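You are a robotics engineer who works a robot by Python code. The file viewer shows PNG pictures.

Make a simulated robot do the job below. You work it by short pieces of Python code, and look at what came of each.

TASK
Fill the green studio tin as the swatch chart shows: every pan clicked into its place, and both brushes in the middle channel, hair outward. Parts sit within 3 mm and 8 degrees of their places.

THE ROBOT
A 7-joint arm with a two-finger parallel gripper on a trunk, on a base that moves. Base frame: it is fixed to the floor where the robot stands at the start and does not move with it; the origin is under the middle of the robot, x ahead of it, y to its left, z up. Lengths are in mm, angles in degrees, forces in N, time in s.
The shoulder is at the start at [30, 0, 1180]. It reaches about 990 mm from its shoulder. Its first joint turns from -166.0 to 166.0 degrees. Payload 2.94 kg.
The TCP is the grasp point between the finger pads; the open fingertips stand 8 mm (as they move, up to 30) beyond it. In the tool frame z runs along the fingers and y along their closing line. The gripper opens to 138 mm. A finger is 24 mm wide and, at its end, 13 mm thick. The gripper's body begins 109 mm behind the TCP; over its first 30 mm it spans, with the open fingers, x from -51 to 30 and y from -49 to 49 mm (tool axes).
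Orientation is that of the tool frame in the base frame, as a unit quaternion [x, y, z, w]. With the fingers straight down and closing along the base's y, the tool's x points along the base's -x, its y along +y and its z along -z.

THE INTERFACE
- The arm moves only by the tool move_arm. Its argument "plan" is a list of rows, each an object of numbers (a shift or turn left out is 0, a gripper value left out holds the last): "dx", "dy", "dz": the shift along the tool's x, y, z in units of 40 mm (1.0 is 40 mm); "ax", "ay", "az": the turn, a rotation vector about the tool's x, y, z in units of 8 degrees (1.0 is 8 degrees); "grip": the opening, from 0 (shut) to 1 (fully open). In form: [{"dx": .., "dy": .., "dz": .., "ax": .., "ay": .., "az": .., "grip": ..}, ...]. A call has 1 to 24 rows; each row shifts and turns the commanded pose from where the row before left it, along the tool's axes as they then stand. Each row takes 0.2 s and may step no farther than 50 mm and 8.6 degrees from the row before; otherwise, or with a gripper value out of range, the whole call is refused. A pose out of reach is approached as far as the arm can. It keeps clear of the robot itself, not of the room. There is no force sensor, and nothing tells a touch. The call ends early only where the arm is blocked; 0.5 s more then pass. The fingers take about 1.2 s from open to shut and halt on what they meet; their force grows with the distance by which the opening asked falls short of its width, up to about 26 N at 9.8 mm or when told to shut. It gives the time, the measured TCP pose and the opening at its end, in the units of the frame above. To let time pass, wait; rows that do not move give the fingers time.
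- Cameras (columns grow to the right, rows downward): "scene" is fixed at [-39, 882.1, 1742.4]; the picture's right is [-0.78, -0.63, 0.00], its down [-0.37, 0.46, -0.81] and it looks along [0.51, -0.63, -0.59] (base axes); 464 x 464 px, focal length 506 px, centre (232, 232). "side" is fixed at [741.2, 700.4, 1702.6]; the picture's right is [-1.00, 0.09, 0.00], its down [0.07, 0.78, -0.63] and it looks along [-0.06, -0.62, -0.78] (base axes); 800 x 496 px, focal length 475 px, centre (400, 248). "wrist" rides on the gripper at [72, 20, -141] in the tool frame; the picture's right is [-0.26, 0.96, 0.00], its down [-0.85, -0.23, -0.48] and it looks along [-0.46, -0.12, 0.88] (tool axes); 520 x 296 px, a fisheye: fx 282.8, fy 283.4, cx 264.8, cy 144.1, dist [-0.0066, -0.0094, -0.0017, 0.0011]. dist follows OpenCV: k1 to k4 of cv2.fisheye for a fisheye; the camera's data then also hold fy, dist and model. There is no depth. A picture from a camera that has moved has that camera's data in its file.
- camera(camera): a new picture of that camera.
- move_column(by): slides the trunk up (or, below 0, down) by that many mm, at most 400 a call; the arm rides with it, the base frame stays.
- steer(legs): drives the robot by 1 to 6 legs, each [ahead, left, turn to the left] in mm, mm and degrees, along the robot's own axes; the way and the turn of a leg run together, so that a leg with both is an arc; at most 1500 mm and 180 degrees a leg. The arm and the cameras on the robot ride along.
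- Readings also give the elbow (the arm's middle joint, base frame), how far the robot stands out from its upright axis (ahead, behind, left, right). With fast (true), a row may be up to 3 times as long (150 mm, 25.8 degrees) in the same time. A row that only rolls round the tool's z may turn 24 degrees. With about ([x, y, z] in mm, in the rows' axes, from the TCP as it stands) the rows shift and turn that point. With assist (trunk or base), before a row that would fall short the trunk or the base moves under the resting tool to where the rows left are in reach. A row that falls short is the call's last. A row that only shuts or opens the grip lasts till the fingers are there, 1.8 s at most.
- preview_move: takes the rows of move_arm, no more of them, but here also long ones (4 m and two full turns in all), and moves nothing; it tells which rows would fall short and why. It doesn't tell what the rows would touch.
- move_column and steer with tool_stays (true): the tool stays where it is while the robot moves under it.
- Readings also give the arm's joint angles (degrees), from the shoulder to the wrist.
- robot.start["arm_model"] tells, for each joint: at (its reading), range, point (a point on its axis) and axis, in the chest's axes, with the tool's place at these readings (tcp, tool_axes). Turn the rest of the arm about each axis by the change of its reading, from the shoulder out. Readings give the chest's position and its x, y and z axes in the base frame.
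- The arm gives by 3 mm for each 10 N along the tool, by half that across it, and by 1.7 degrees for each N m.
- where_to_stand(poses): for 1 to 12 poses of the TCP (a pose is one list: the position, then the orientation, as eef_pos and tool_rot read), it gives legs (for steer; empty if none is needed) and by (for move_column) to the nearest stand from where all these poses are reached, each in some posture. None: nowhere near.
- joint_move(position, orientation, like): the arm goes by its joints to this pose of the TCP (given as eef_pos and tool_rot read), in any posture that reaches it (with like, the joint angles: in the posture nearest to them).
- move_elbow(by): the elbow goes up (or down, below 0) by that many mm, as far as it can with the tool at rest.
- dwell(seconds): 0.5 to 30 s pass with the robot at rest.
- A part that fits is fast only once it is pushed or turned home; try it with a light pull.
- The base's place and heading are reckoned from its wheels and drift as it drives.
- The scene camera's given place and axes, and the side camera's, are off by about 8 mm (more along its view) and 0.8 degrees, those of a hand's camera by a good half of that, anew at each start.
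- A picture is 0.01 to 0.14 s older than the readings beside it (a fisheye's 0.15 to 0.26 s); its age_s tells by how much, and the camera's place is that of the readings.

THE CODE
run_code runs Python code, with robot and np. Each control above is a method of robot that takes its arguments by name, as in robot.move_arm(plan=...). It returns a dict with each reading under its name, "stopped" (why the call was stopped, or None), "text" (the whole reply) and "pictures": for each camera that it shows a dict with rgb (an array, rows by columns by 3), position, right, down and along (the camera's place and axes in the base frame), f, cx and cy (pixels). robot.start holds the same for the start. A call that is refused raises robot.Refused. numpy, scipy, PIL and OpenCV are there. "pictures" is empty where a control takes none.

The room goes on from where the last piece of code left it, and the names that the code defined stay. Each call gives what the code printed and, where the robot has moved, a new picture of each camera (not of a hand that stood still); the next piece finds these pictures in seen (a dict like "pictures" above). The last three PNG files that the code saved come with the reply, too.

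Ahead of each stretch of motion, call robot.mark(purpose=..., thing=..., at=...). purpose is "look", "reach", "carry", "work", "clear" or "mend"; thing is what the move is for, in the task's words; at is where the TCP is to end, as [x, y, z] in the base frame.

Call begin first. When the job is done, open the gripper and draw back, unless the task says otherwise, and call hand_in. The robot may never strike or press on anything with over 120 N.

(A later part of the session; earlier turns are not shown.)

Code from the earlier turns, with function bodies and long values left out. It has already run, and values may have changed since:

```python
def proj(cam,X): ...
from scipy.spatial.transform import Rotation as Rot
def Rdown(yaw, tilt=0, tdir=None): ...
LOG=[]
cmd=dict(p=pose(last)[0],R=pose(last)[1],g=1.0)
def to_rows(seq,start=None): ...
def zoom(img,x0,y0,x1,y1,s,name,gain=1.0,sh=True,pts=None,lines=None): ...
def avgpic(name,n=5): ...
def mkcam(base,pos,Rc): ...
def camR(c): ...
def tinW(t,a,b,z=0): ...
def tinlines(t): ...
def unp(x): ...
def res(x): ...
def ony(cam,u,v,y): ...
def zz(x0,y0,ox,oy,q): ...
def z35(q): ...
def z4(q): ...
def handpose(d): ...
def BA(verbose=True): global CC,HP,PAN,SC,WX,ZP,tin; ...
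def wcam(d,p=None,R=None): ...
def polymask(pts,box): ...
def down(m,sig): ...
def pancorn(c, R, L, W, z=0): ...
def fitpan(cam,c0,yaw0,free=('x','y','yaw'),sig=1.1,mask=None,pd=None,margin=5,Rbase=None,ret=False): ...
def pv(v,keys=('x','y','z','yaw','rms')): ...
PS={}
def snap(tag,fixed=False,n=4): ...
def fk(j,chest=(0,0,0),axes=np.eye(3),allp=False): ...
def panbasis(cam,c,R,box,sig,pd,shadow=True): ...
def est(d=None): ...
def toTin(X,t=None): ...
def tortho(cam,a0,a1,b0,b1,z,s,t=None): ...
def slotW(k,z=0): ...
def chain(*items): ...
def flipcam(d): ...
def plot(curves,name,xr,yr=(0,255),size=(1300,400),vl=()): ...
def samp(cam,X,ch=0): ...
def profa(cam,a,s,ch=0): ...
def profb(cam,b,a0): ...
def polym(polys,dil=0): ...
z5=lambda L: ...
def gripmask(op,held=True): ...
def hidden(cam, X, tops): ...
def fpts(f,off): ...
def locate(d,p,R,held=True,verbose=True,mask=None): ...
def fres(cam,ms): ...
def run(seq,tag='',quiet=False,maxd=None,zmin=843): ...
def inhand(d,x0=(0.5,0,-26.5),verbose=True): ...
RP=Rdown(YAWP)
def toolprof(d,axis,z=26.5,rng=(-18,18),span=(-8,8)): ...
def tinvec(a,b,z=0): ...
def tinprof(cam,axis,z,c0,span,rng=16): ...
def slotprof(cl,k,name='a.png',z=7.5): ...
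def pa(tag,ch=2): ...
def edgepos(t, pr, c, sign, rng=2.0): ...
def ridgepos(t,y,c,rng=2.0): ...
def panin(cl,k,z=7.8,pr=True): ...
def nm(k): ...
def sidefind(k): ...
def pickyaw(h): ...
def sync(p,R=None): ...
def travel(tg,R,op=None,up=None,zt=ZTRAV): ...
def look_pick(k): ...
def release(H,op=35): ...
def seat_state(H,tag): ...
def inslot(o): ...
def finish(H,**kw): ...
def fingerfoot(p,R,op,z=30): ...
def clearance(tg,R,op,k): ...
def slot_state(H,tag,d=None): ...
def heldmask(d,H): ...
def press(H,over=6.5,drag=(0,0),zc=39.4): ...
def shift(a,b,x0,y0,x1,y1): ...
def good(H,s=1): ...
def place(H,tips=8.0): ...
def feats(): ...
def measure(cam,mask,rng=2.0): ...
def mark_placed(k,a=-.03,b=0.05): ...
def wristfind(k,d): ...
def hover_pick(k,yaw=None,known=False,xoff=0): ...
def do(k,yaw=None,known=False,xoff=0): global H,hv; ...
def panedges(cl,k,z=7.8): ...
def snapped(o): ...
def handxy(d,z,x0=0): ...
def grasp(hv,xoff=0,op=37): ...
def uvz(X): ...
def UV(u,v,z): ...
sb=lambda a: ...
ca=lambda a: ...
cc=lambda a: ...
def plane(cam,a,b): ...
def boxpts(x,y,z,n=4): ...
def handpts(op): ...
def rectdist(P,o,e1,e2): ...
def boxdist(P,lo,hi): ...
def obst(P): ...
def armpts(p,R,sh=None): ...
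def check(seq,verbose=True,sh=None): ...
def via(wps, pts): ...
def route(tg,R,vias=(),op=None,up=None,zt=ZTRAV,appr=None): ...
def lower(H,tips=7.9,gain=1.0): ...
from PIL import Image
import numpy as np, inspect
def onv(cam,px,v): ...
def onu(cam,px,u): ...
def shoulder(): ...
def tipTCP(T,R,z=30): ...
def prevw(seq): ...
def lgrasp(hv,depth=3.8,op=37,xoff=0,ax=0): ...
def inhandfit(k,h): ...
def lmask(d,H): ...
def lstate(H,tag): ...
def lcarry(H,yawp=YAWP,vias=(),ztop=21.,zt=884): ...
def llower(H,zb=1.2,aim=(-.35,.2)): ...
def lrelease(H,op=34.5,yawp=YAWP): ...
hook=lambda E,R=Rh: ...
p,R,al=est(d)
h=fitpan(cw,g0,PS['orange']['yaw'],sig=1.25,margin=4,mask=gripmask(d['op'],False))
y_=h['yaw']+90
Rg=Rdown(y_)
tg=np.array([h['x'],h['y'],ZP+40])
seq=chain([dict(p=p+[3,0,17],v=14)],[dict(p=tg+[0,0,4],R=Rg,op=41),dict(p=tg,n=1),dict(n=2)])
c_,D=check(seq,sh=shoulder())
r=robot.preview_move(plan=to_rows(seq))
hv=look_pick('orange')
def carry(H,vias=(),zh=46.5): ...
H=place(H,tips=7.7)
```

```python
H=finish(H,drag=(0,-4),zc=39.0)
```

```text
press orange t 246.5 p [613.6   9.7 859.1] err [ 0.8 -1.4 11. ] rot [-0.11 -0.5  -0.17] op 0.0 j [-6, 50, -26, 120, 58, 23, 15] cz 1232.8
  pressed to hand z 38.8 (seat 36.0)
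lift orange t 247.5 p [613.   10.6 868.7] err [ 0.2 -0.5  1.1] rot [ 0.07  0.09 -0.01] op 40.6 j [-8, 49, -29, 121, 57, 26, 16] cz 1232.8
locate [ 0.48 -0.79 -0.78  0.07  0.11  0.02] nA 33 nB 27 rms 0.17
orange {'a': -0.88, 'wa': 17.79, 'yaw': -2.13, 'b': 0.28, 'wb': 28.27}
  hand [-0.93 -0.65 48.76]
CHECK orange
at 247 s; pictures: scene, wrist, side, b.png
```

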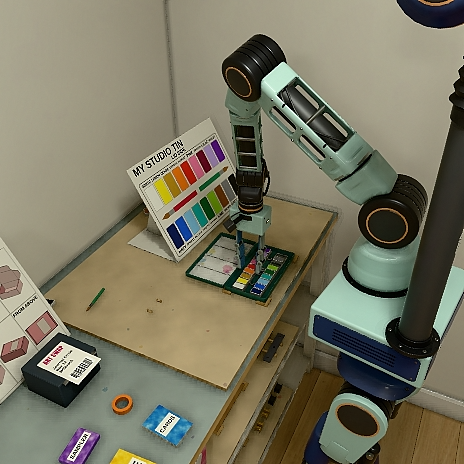

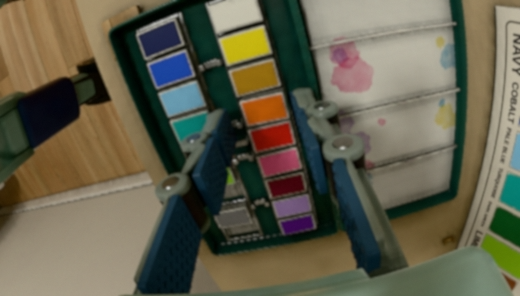

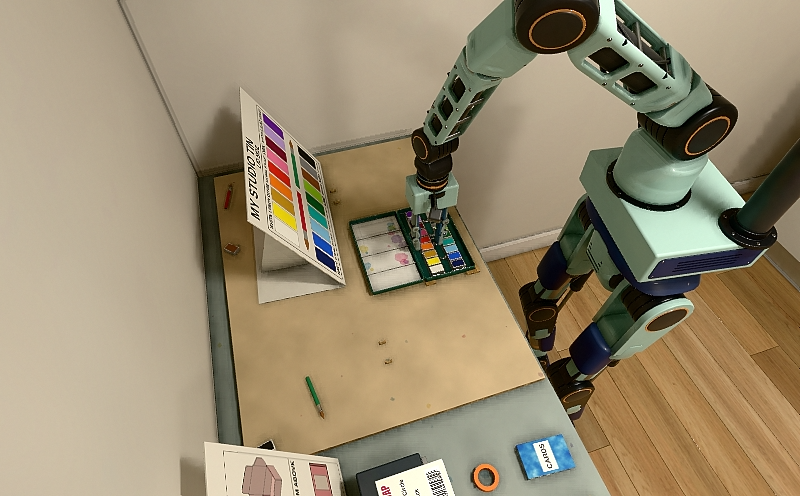

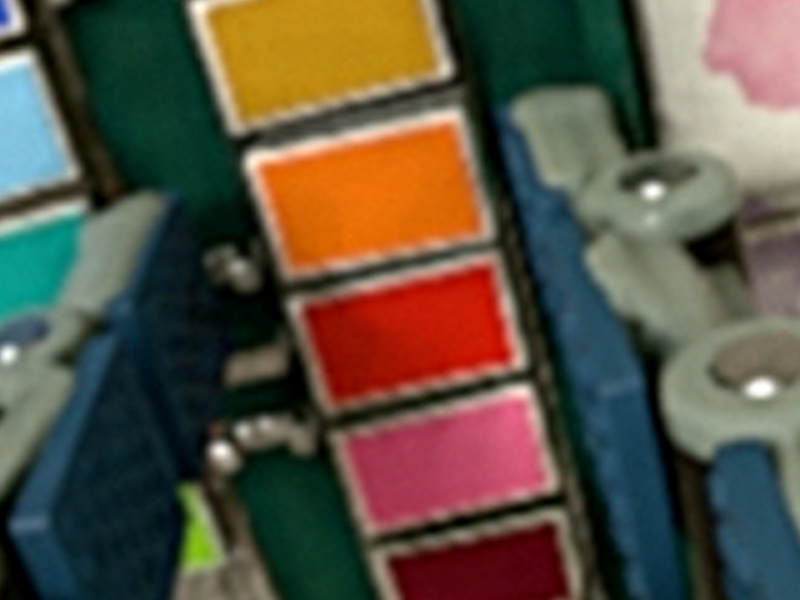

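```python
e=toTin(H['pl'])-toTin(slotW('orange'));print(e)
robot.mark(purpose='mend',thing='orange pan',at=slotW('orange',38.7).tolist())
run(chain([dict(p=cmd['p']+tinvec(-e[0],-e[1]-1.5,38.6-e[2]),v=6),dict(n=2)]),'beside orange',maxd=13)
H=seat_state(H,'beside')
```

```text
[-0.92634131 -0.64507389 48.75873592]
beside orange t 248.3 p [611.9  10.9 858.3] err [ 0.1 -0.9  0.9] rot [ 0.07  0.09 -0.01] op 40.6 j [-7, 50, -27, 120, 58, 24, 15] cz 1232.9
locate [-0.69 -0.42  0.4   0.02  0.17  0.05] nA 33 nB 28 rms 0.17
orange {'a': -0.88, 'wa': 17.81, 'yaw': -2.37, 'b': 0.26, 'wb': 28.37}
  hand [ 0.59 -2.34 39.98]
at 248 s; pictures: scene, wrist, side, b.png
```

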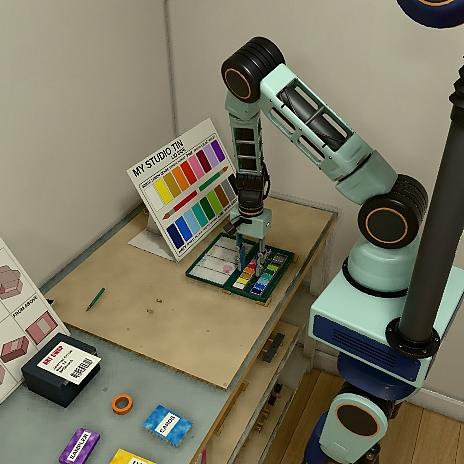

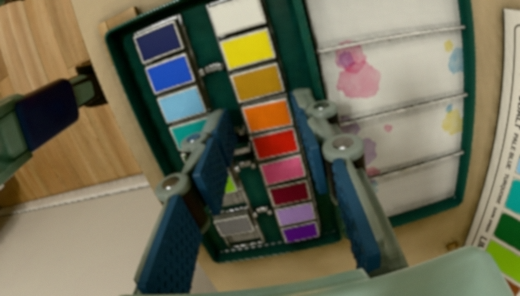

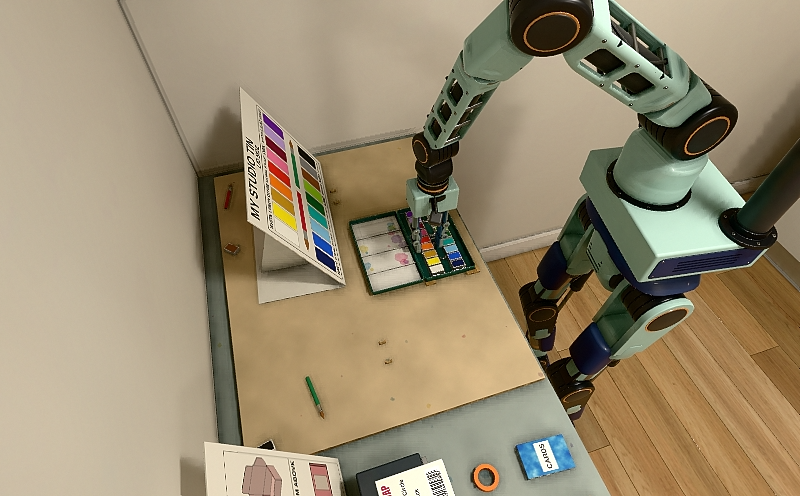

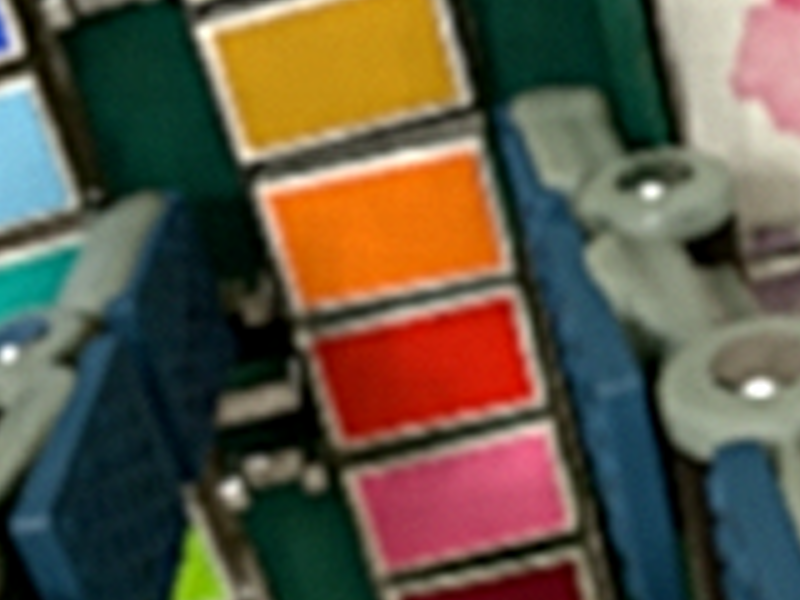

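```python
run(chain([dict(p=cmd['p']+tinvec(-.4,0,-1.5),n=1),dict(n=1)],28,[dict(n=1.5)]),'nudge orange',maxd=3)
H=seat_state(H,'nudged')
```

```text
nudge orange t 249.6 p [613.   11.4 856.5] err [ 1.1 -0.   0.6] rot [ 0.07  0.09 -0.01] op 30.6 j [-7, 50, -27, 120, 58, 24, 14] cz 1232.9
locate [ 0.49  0.26  0.11  0.    0.1  -0.12] nA 33 nB 26 rms 0.17
orange {'a': -0.82, 'wa': 17.81, 'yaw': -2.06, 'b': -1.02, 'wb': 28.8}
  hand [ 0.05 -0.78 37.51]
at 250 s; pictures: scene, wrist, side, b.png
```

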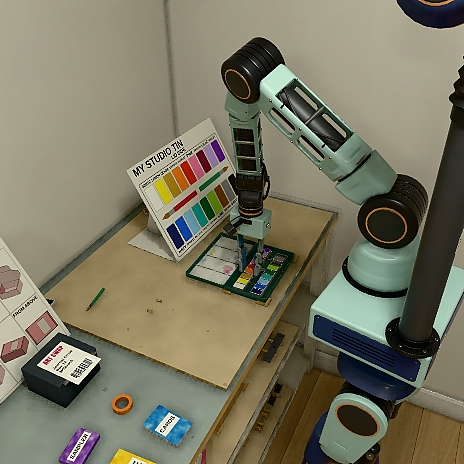

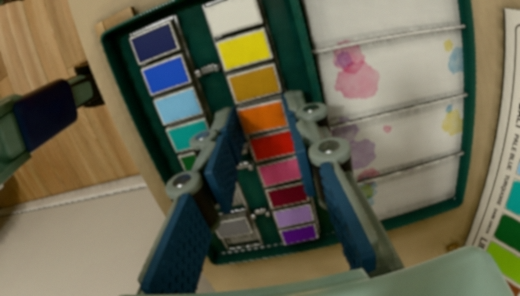

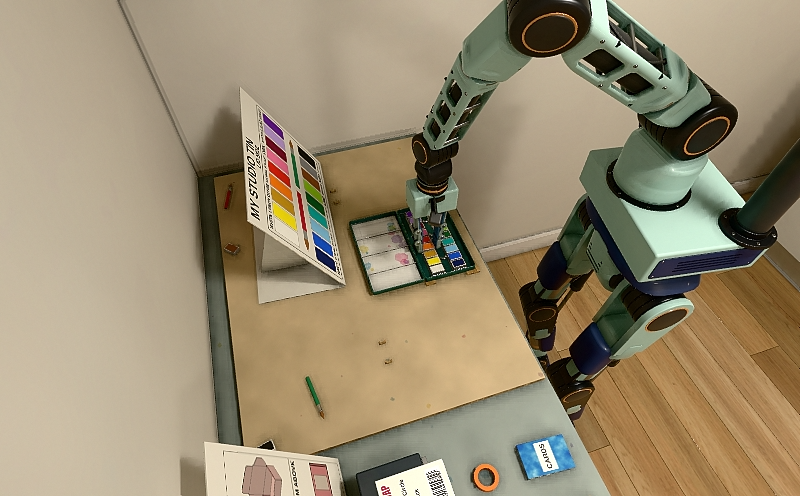

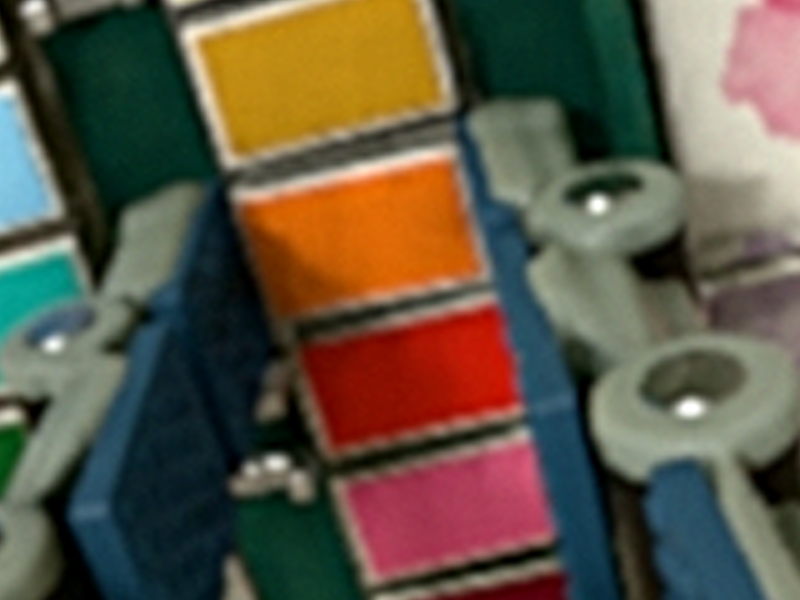

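```python
H=release(H)
```

```text
release orange t 251.0 p [610.7   9.2 862.5] err [-1.2 -2.2  0.6] rot [ 0.09 -0.07 -0.01] op 34.9 j [-7, 49, -28, 121, 58, 25, 15] cz 1232.9
locate [ 0.63  1.52 -0.84  0.06  0.19 -0.1 ] nA 33 nB 26 rms 0.17
orange {'a': -0.33, 'wa': 17.68, 'yaw': -0.05, 'b': -0.4, 'wb': 28.68}
  hand [ 0.29 -1.62 42.75]
at 251 s; pictures: scene, wrist, side, b.png
```

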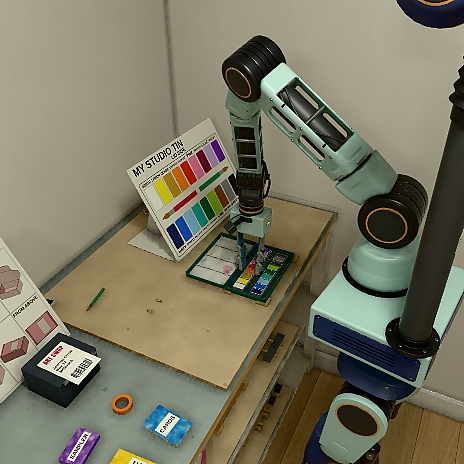

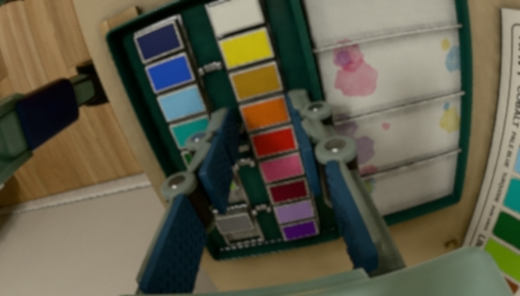

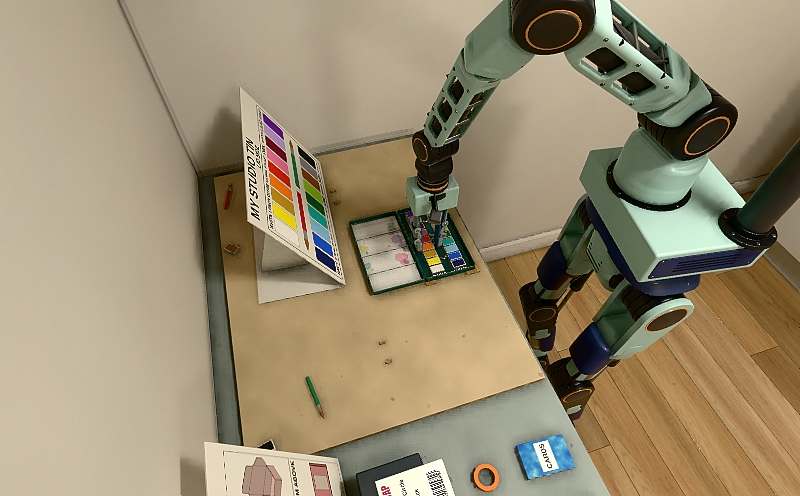

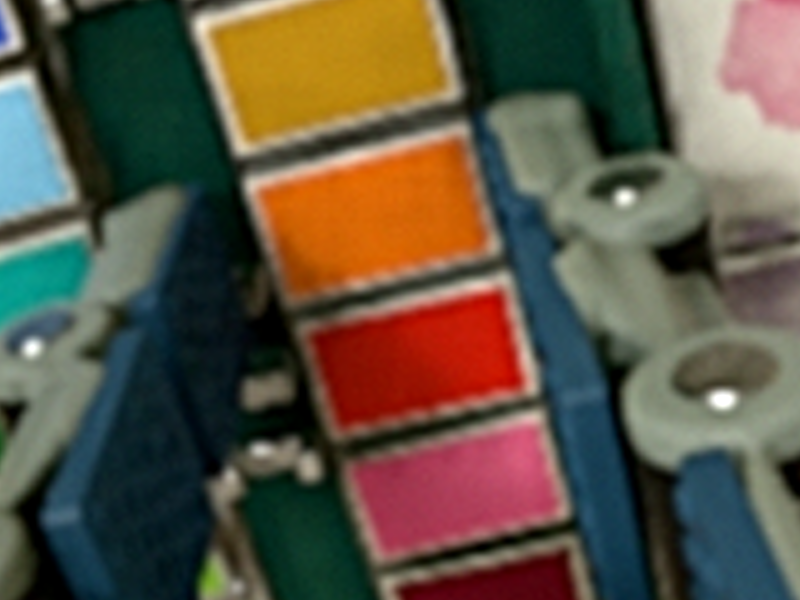

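```python
H=finish(H)
```

```text
press orange t 252.6 p [613.3  10.  856.1] err [-0.2 -1.5  7.4] rot [-0.16 -0.02 -0.17] op 0.0 j [-7, 50, -27, 120, 58, 24, 15] cz 1233.5
  pressed to hand z 36.6 (seat 36.0)
lift orange t 253.9 p [613.8  10.5 869.2] err [ 0.3 -1.   1. ] rot [-0.09  0.07 -0.17] op 40.8 j [-8, 48, -29, 121, 56, 26, 17] cz 1232.4
locate [-0.02  0.4  -0.4   0.03  0.2  -0.12] nA 33 nB 28 rms 0.18
orange {'a': -0.06, 'wa': 17.6, 'yaw': 0.05, 'b': -0.03, 'wb': 28.79}
  hand [ 0.36  0.73 49.96]
SNAPPED orange
at 254 s; pictures: scene, wrist, side, b.png
```

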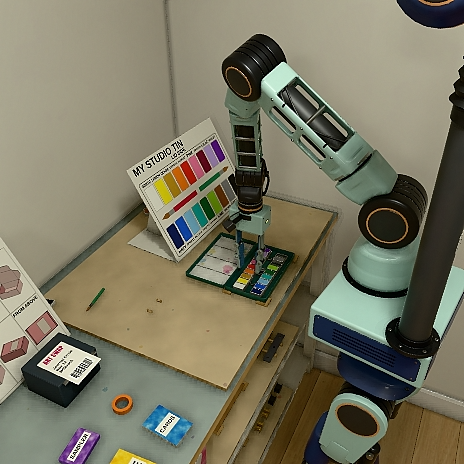

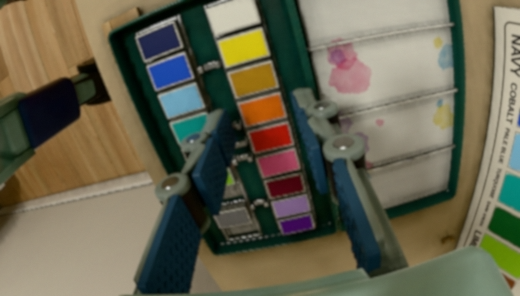

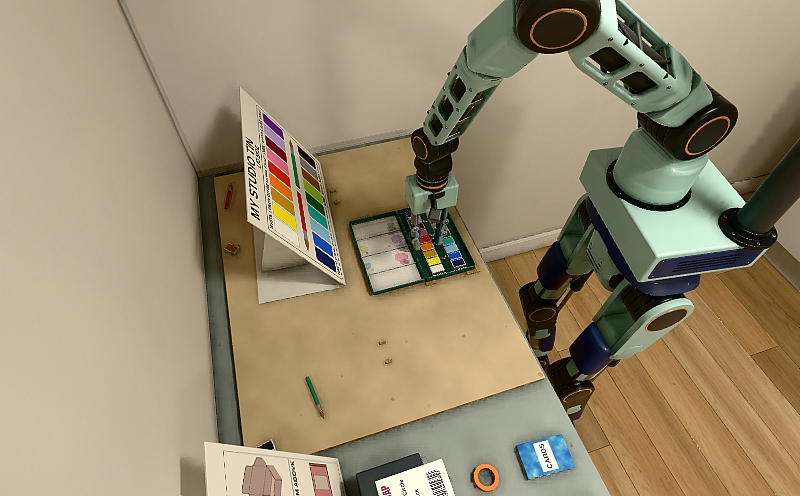

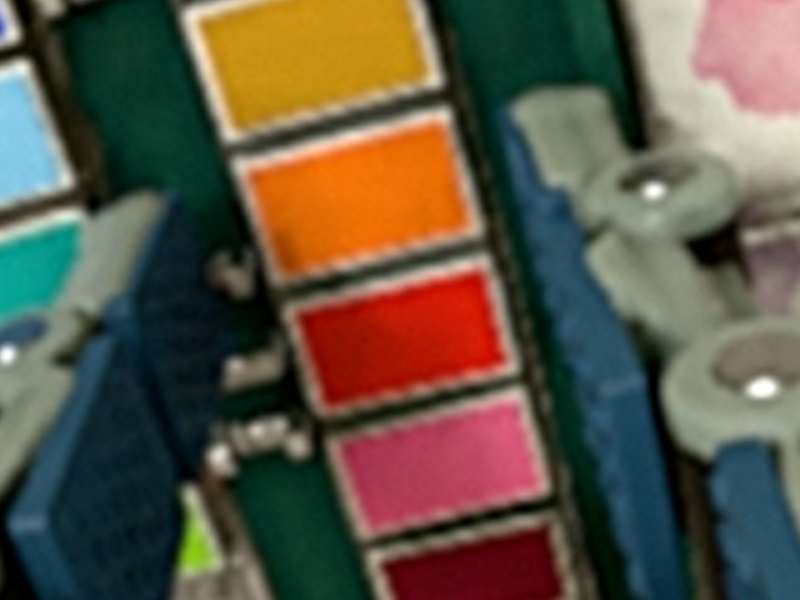

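```python
g=PS['black'];p,R,al=est();sync(p,R)
def Rlean(yaw,pitch,roll):  # pitch: fingers point along heading yaw; roll: fingers point to the left of it
    return Rdown(yaw,pitch,yaw)*Rot.from_euler('x',-roll,degrees=True)
for pit in(22,23,24,25):
  for rol in(4,6):
    Rb=Rlean(g['yaw'],pit,rol);T=np.array([g['x'],g['y'],ZP-2.2])+2*np.array([np.cos(np.radians(g['yaw'])),np.sin(np.radians(g['yaw'])),0])
    q=tipTCP(T,Rb);print(pit,rol,uvz(Rb.apply([0,0,1])).round(2),end=' ');check([(q,Rb,30/138),(q+[0,0,16],Rb,30/138)],sh=shoulder())
Rb=Rlean(g['yaw'],24,5);tg=tipTCP(T+[0,0,16],Rb)
w=route(tg,Rb,op=31,zt=884,appr=UV(-28,-16,14));w[2].pop('op');w[2]['op']=31
seq=chain(w,[dict(n=2)]);check(seq,sh=shoulder());prevw(seq)
print([ (int(uvz(q)[0]),int(uvz(q)[1]),round(min((q+Q.apply([sx,sy*(g_*69+13),30]))[2] for sx in(-12,12) for sy in(-1,1))-811)) for q,Q,g_ in seq])
```

```text
22 4 [ 0.35  0.15 -0.92] clearances {'backwall': 62, 'rightwall': 631, 'poster': 7, 'box': 118, 'chart': 223} wrist reach 711
22 6 [ 0.34  0.19 -0.92] clearances {'backwall': 62, 'rightwall': 625, 'poster': 12, 'box': 122, 'chart': 212} wrist reach 712
23 4 [ 0.36  0.16 -0.92] clearances {'backwall': 63, 'rightwall': 631, 'poster': 8, 'box': 116, 'chart': 222} wrist reach 707
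23 6 [ 0.35  0.19 -0.92] clearances {'backwall': 62, 'rightwall': 626, 'poster': 13, 'box': 121, 'chart': 212} wrist reach 708
24 4 [ 0.38  0.16 -0.91] clearances {'backwall': 63, 'rightwall': 631, 'poster': 9, 'box': 115, 'chart': 222} wrist reach 702
24 6 [ 0.37  0.2  -0.91] clearances {'backwall': 62, 'rightwall': 625, 'poster': 14, 'box': 119, 'chart': 211} wrist reach 703
25 4 [ 0.39  0.17 -0.9 ] clearances {'backwall': 63, 'rightwall': 631, 'poster': 10, 'box': 114, 'chart': 221} wrist reach 698
25 6 [ 0.38  0.2  -0.9 ] clearances {'backwall': 62, 'rightwall': 625, 'poster': 15, 'box': 118, 'chart': 211} wrist reach 699
clearances {'backwall': 62, 'rightwall': 407, 'poster': 11, 'box': 116, 'chart': 93} wrist reach 700
18 rows: every row is in reach
[(619, -105, 42), (645, -83, 45), (673, -60, 43), (700, -38, 41), (728, -15, 39), (755, 7, 38), (783, 30, 37), (810, 53, 35), (838, 76, 34), (866, 99, 33), (893, 122, 33), (921, 144, 32), (948, 167, 32), (975, 190, 31), (999, 207, 26), (1018, 218, 17), (1018, 218, 17), (1018, 218, 17)]
at 254 s; pictures: scene, wrist, side
```

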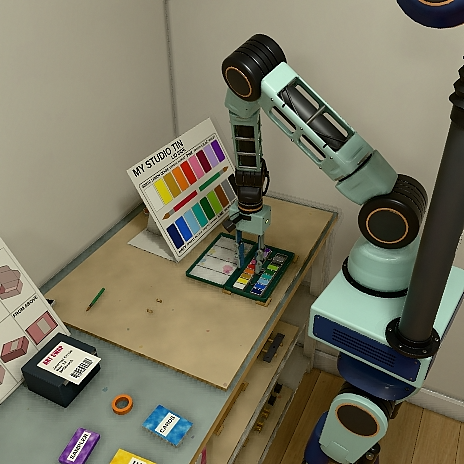

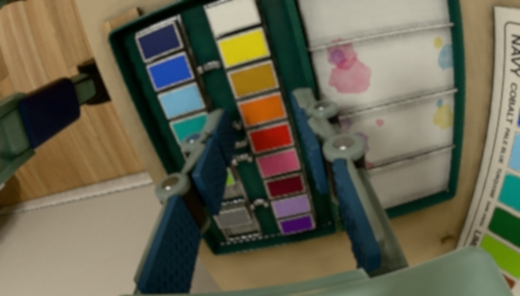

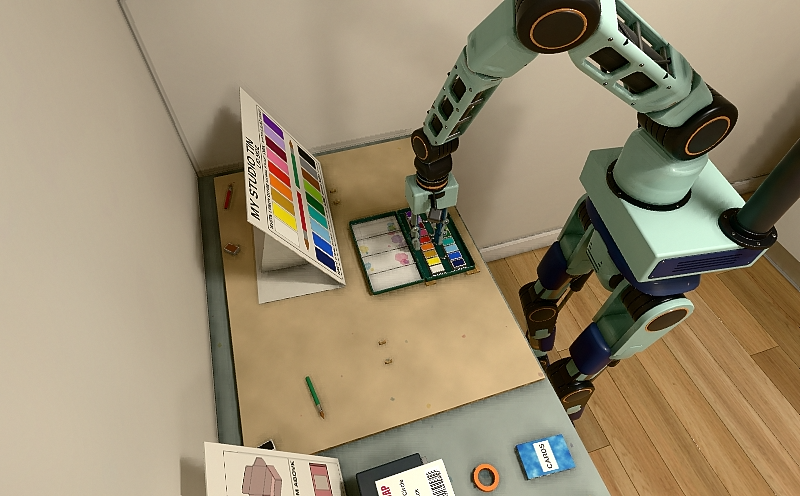

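```python
Rb=Rlean(g['yaw'],24.5,5);tg=tipTCP(T+UV(0,-4,17),Rb)
w=route(tg,Rb,op=31,zt=884,appr=UV(-28,-16,14))
seq=chain(w,[dict(n=2)]);c_,D=check(seq,sh=shoulder());assert c_>12
r=robot.preview_move(plan=to_rows(seq));assert 'fall short' not in r['text'],r['text']
robot.mark(purpose='reach',thing='black pan',at=tipTCP(T,Rb).tolist())
run(seq,'hover black',maxd=700)
hv=look_pick('black');d=LOG[-1];cw=wcam(d,hv['p'],hv['R'])
L_=[proj(cw,[UV(906+160*s,270-8*s,803+270*s) for s in np.linspace(0,1,20)])]
zoom(d['cam']['rgb'],0,0,520,296,3,'b.png',1.3,lines=L_)
```

```text
clearances {'backwall': 62, 'rightwall': 407, 'poster': 16, 'box': 119, 'chart': 92} wrist reach 697
hover black t 257.7 p [949.8 424.4 862.7] err [-0.  -0.1 -1.1] rot [-0.08  0.13  0.01] op 31.5 j [-22, 83, -12, 36, 26, 40, -17] cz 1232.2
wrist black {'x': 957.04, 'y': 434.94, 'z': 821.77, 'yaw': 25.05, 'rms': 5.67} zfree 822.8 vs side [-0.2 -0.3 -0.5] off [-0.1 -0.5 -0.6]
at 258 s; pictures: scene, wrist, side, a.png, b.png
```

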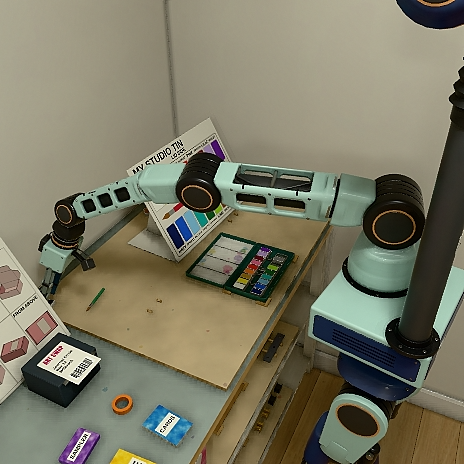

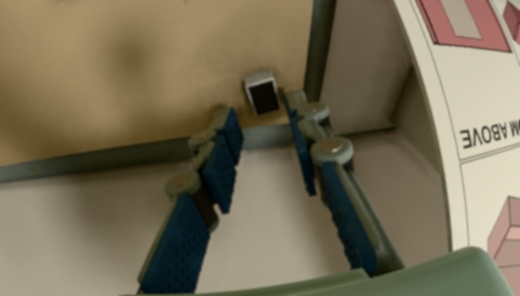

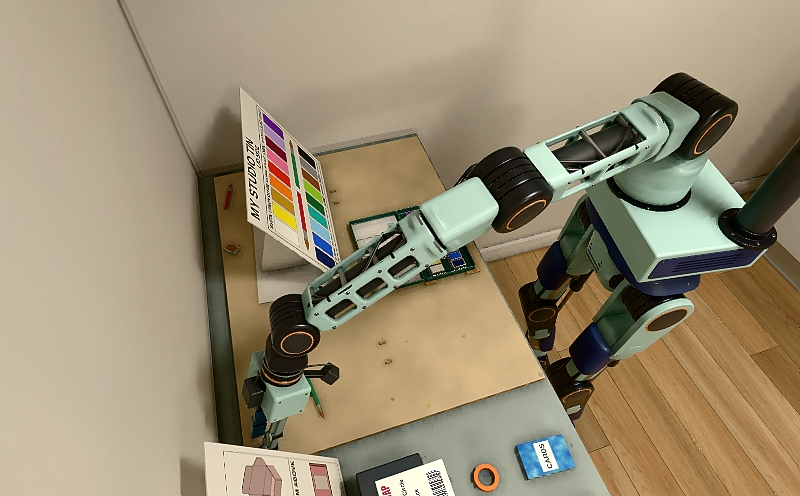

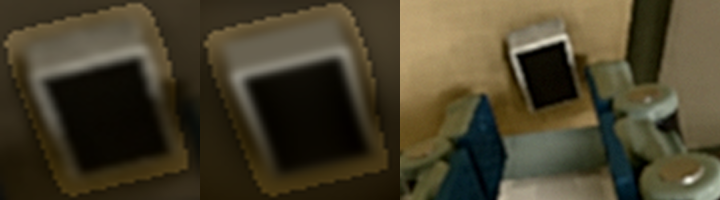

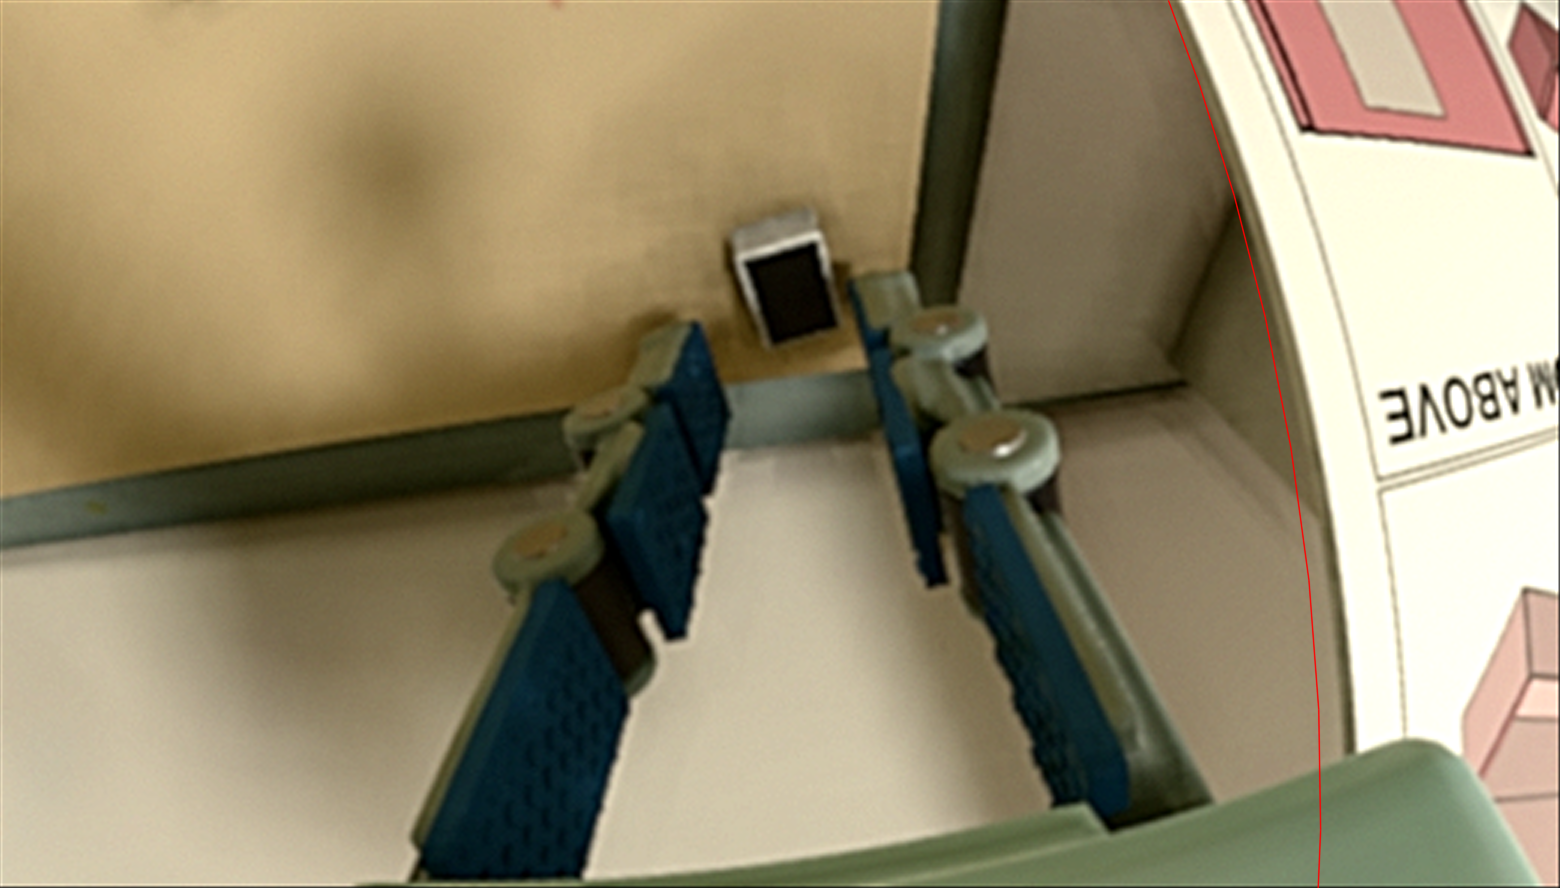

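```python
h=hv['h'];Rb=Rlean(h['yaw'],24.5,5);T=np.array([h['x'],h['y'],ZP-2.2])+2*np.array([np.cos(np.radians(h['yaw'])),np.sin(np.radians(h['yaw'])),0])
dl=tipTCP(T,Rb)-hv['p'];print(dl)
seq=chain([dict(p=cmd['p']+dl*[1,1,.4],R=Rb,v=10),dict(p=cmd['p']+dl,op=27,v=8),dict(n=1.5)])
r=robot.preview_move(plan=to_rows(seq));assert 'fall short' not in r['text'],r['text']
run(seq,'down black',maxd=22,zmin=843)
p,R,al=est();dep=ZP-(p+R.apply([0,0,30]))[2];print('depth',dep.round(1));assert 0<dep<4
if dep<1.3: run(chain([dict(p=cmd['p']+[0,0,dep-2.2],n=1)],[dict(n=1)],14),'grasp black',maxd=4)
else: run(chain(14),'grasp black',maxd=1)
H=inhandfit('black',h)
```

```text
[ -1.0239852    4.09537727 -16.42534735]
down black t 259.2 p [949.6 429.2 847.9] err [0.8 0.6 0.6] rot [-0.04 -0.04 -0.1 ] op 27.1 j [-22, 86, -13, 33, 26, 39, -15] cz 1232.2
depth 1.2
grasp black t 260.4 p [948.  427.9 847.2] err [-0.8 -0.7  0.9] rot [ 0.03 -0.13 -0.33] op 19.6 j [-22, 85, -12, 33, 26, 39, -16] cz 1232.2
fit {'x': 957.52, 'y': 435.69, 'z': 821.77, 'yaw': 25.69, 'rms': 3.94} in tool [-0.14  0.51 27.52] long axis [-0.909 -0.021  0.416] opening 19.6 moved [0.48 0.75 0.64]
at 260 s; pictures: scene, wrist, side, a.png
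```

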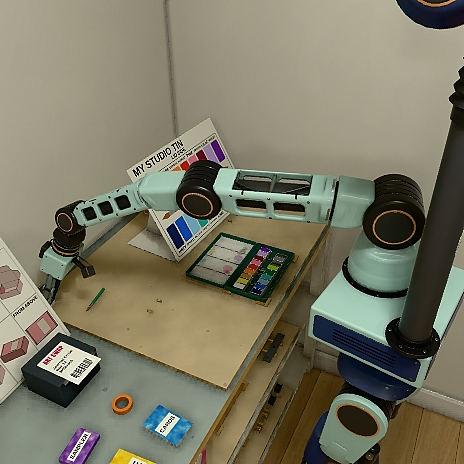

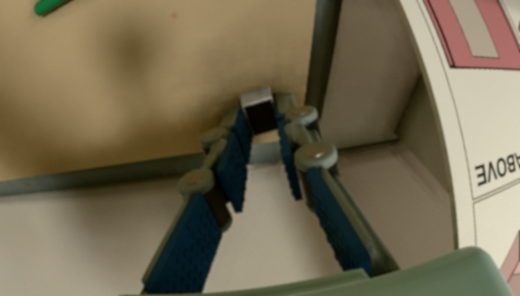

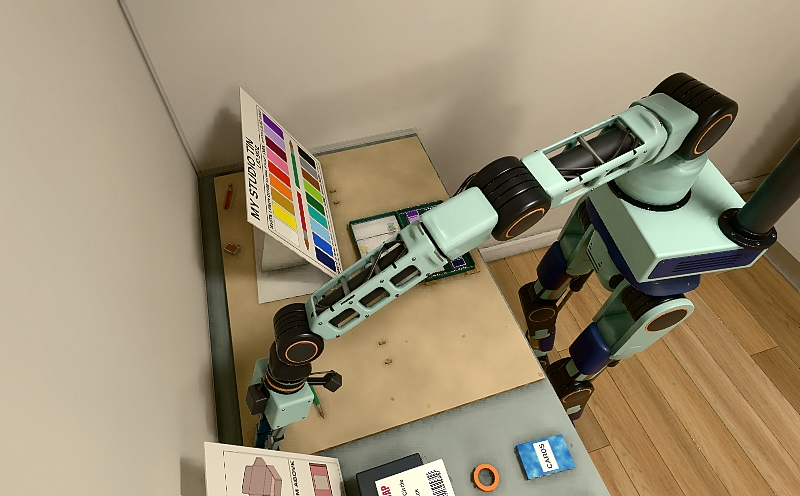

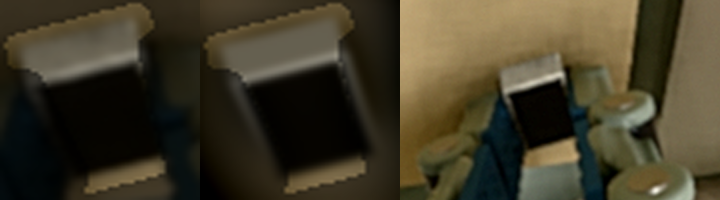

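```python
sync(H['p'],H['R']);Rs=Rlean(12.5,24.5,3);spot=UV(690,30,ZP)
tg=spot+[0,0,6]-Rs.apply(H['ct'])
w=route(tg,Rs,up=16,zt=882);w[0]['p']=w[0]['p']+UV(-2,-3,0)
seq=chain(w,[dict(n=2)]);c_,D=check(seq,sh=shoulder());assert c_>9
r=robot.preview_move(plan=to_rows(seq));assert 'fall short' not in r['text'],r['text']
robot.mark(purpose='carry',thing='black pan',at=(tg-[0,0,5]).tolist())
run(seq,'black over spot',maxd=500)
d=snap('black over spot',n=6);p,R,al=est(d)
Image.fromarray(np.hstack([zoom(x['cam']['rgb'],215,65,315,155,6,None,1.3) for x in(H['d0'],d)])).save('a.png')
print('pan top above rest',((p+R.apply(H['ct']))[2]-ZP).round(1))
```

```text
clearances {'backwall': 76, 'rightwall': 528, 'poster': 24, 'box': 121, 'chart': 139} wrist reach 685
black over spot t 263.3 p [658.2 170.7 851.9] err [ 0.9 -0.  -0.8] rot [-0.12  0.09  0.24] op 19.6 j [20, 51, 22, 131, 18, -24, -36] cz 1232.6
pan top above rest 5.0
at 263 s; pictures: scene, wrist, side, a.png
```

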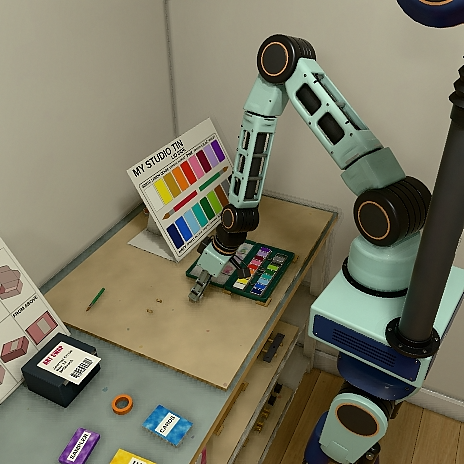

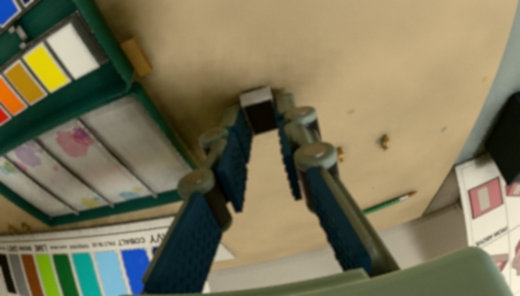

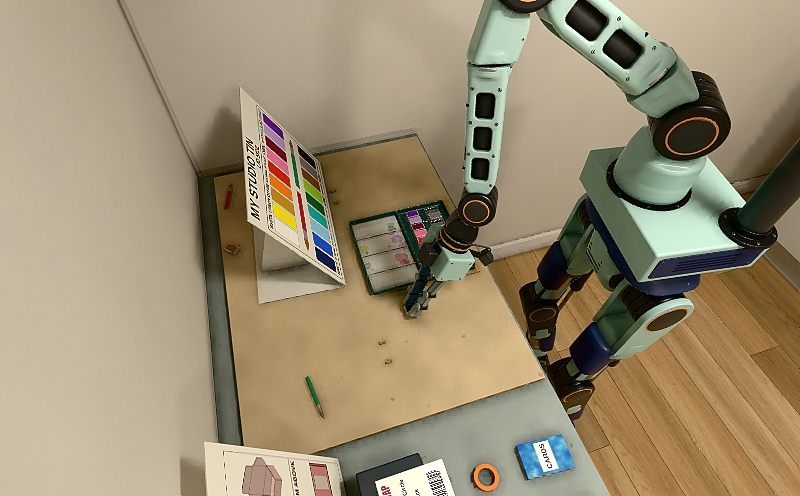

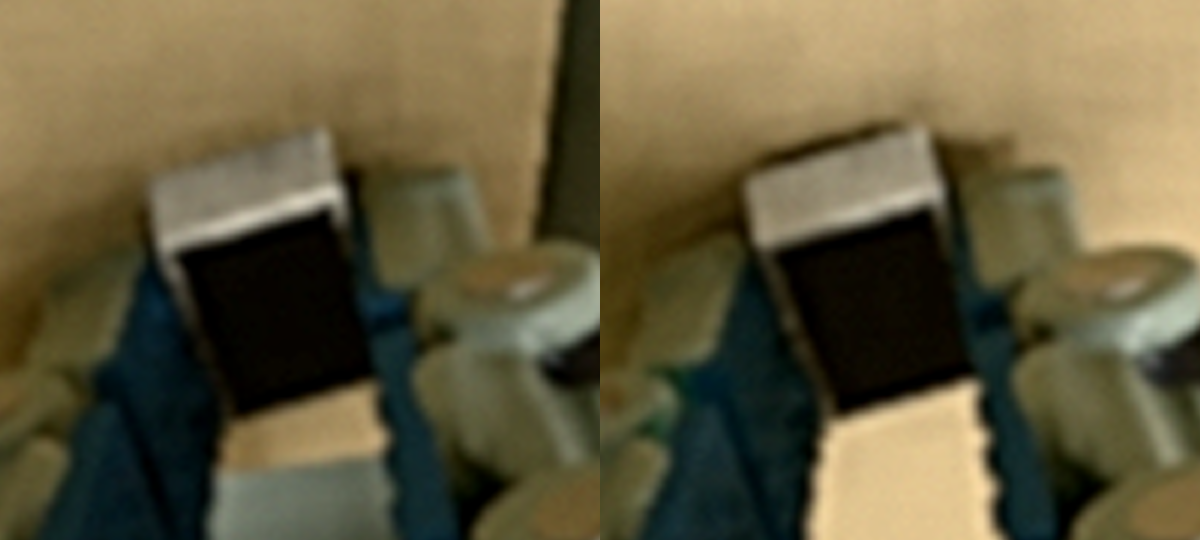

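```python
sync(p,R);c_pan=p+R.apply(H['ct']);c_pan[2]=ZP
PS['black']=dict(PS['black'],x=c_pan[0],y=c_pan[1],yaw=12.8)
tg=c_pan+[0,0,40]
seq=chain([dict(p=p+[0,0,-4.2],v=5),dict(n=1.3)],28,[dict(n=.8),dict(p=p+[0,0,14],v=12)],[dict(p=tg+[0,0,4],R=RP,op=41),dict(p=tg,n=1),dict(n=2)])
print('lowest tip',[round(float(min((q+Q.apply([sx,sy*(g_*69+13),30]))[2] for sx in(-12,12) for sy in(-1,1))-ZP),1) for q,Q,g_ in seq])
r=robot.preview_move(plan=to_rows(seq));assert 'fall short' not in r['text'],r['text']
run(seq[:4],'set down black',maxd=8)
robot.mark(purpose='reach',thing='black pan',at=(c_pan+[0,0,26.5]).tolist())
run(seq[4:],'hover black',maxd=40)
hv=look_pick('black')
```

```text
lowest tip [-6.0, -7.3, -7.4, -7.7, -5.3, 1.2, 10.5, 9.8, 9.3, 9.0, 8.8, 8.8, 9.0, 9.4, 10.0, 10.8, 11.7, 12.9, 12.9, 10.7, 10.0, 10.0]
set down black t 264.4 p [658.  168.9 847.4] err [ 0.  -2.1 -0.1] rot [ 0.1  -0.02  0.02] op 27.9 j [20, 52, 22, 131, 18, -25, -36] cz 1232.6
hover black t 268.1 p [669.1 174.4 864.1] err [ 0.3 -1.   2.3] rot [ 0.16  0.02 -0.17] op 40.4 j [-38, 58, -40, 110, 63, 38, 38] cz 1232.4
wrist black {'x': 666.12, 'y': 173.3, 'z': 821.77, 'yaw': 13.13, 'rms': 6.68} zfree 825.2 vs side [-2.7 -2.1  0.3] off [ 0.9 -0.2  2.1]
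at 268 s; pictures: scene, wrist, side, a.png
```

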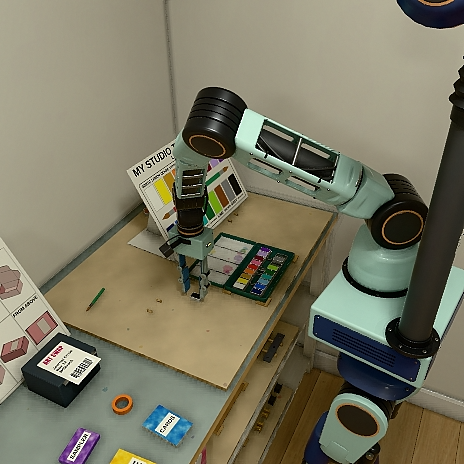

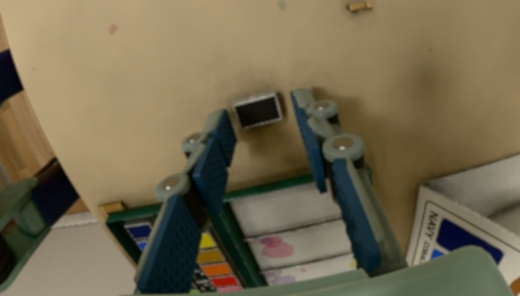

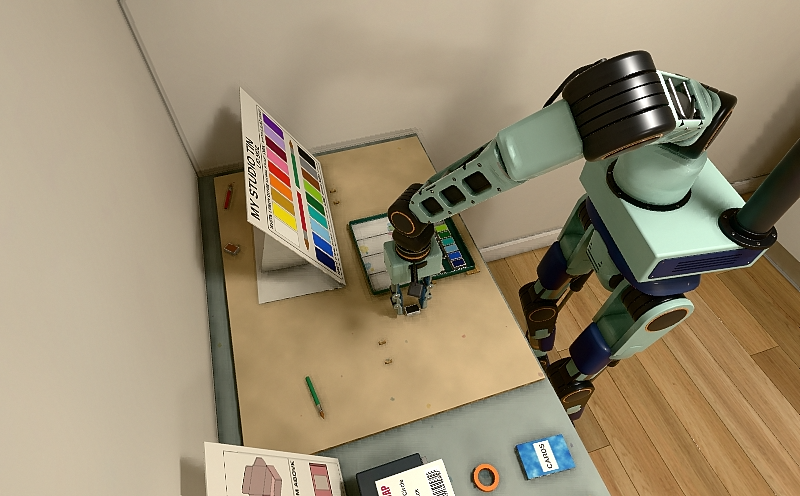

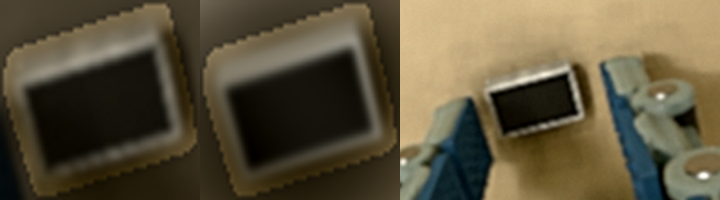

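```python
PS['black']=hv['h'];H=grasp(hv);H=carry(H)
```

```text
grasp black t 269.6 p [665.1 172.2 847.6] err [-0.1 -1.3  1.4] rot [ 0.09 -0.07 -0.22] op 29.9 j [-36, 59, -38, 110, 65, 36, 36] cz 1232.4
  grip depth 3.9 opening 29.9
clearances {'backwall': 380, 'rightwall': 283, 'poster': 300, 'box': 239, 'chart': 136} wrist reach 455
over slot black t 271.9 p [ 587.7 -104.2  865.1] err [ 0.7  2.8 -0.6] rot [ 0.09 -0.07  0.4 ] op 29.9 j [0, 55, -40, 117, 67, 35, -6] cz 1232.6
locate [-0.09 -1.01 -0.02  0.05  0.03 -0.11] nA 17 nB 13 rms 0.11
  inhand x -0.15 w 15.70/8.98 yaw 0.41 | bottom offset a 1.63 b 1.71 z 10.27 yaw 0.31 tips 16.4
at 272 s; pictures: scene, wrist, side, b.png
```

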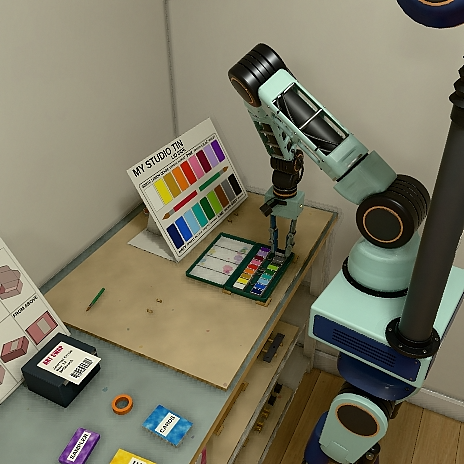

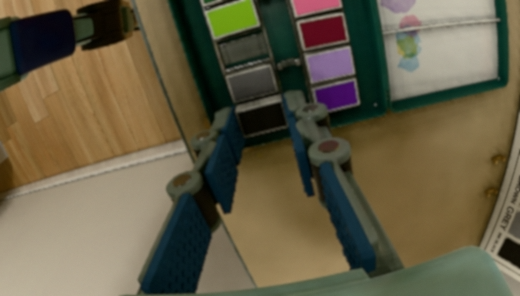

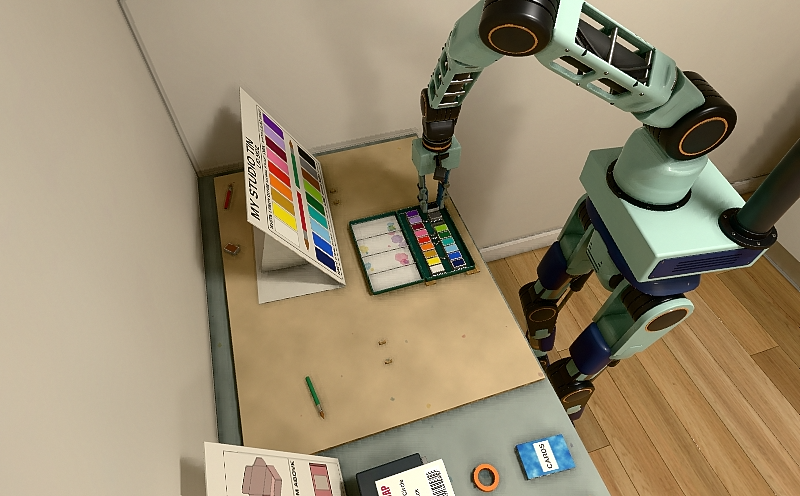

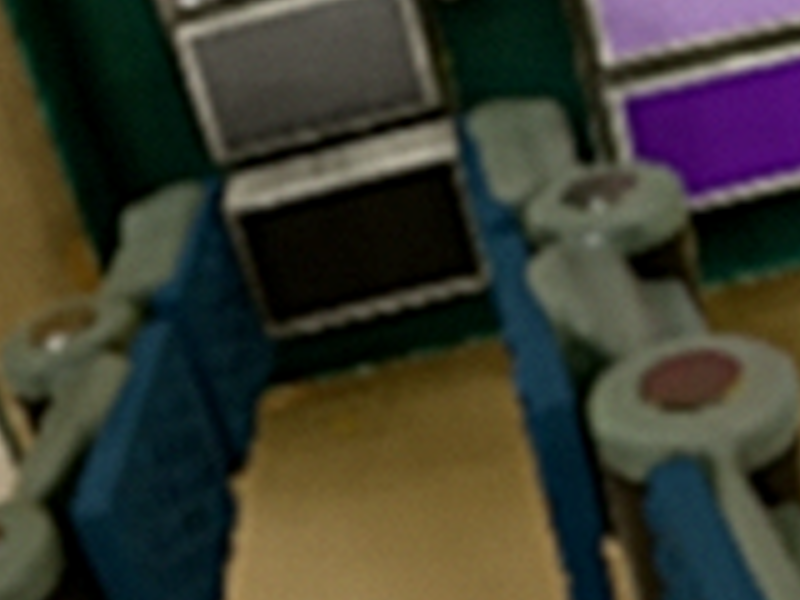

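```python
AIM=np.array([-.4,0.0])
H=lower(H,tips=7.6)
for i in range(2):
    if good(H,.9+.1*i): break
    H=lower(H,tips=7.5)
print(good(H))
```

```text
lower black t 272.8 p [ 588.  -110.6  854.8] err [ 2.6 -1.  -2.1] rot [0.   0.   0.31] op 29.9 j [0, 57, -40, 116, 69, 35, -8] cz 1233.5
locate [-0.17  0.46  0.37  0.04  0.   -0.08] nA 15 nB 12 rms 0.1
  inhand x -0.18 w 15.63/8.97 yaw 0.20 | bottom offset a -2.18 b -0.23 z 0.32 yaw 0.27 tips 6.5
lower black t 273.5 p [ 585.8 -108.8  856.2] err [ 0.5 -1.  -1.7] rot [ 0.09 -0.07  0.4 ] op 29.9 j [0, 56, -40, 117, 69, 35, -8] cz 1233.5
locate [ 0.13  0.64 -0.    0.02 -0.01 -0.09] nA 16 nB 12 rms 0.1
  inhand x -0.18 w 15.63/8.96 yaw 0.20 | bottom offset a -0.50 b -1.33 z 1.75 yaw 0.26 tips 7.9
lower black t 274.2 p [ 587.7 -108.5  856.8] err [ 1.1 -1.1 -0.7] rot [0.16 0.02 0.4 ] op 29.9 j [0, 56, -40, 117, 69, 35, -8] cz 1233.5
locate [-0.18  0.31  0.05  0.03  0.   -0.09] nA 16 nB 12 rms 0.11
  inhand x -0.17 w 15.67/8.98 yaw 0.20 | bottom offset a 0.20 b 0.01 z 1.74 yaw 0.29 tips 7.9
False
at 274 s; pictures: scene, wrist, side, b.png
```

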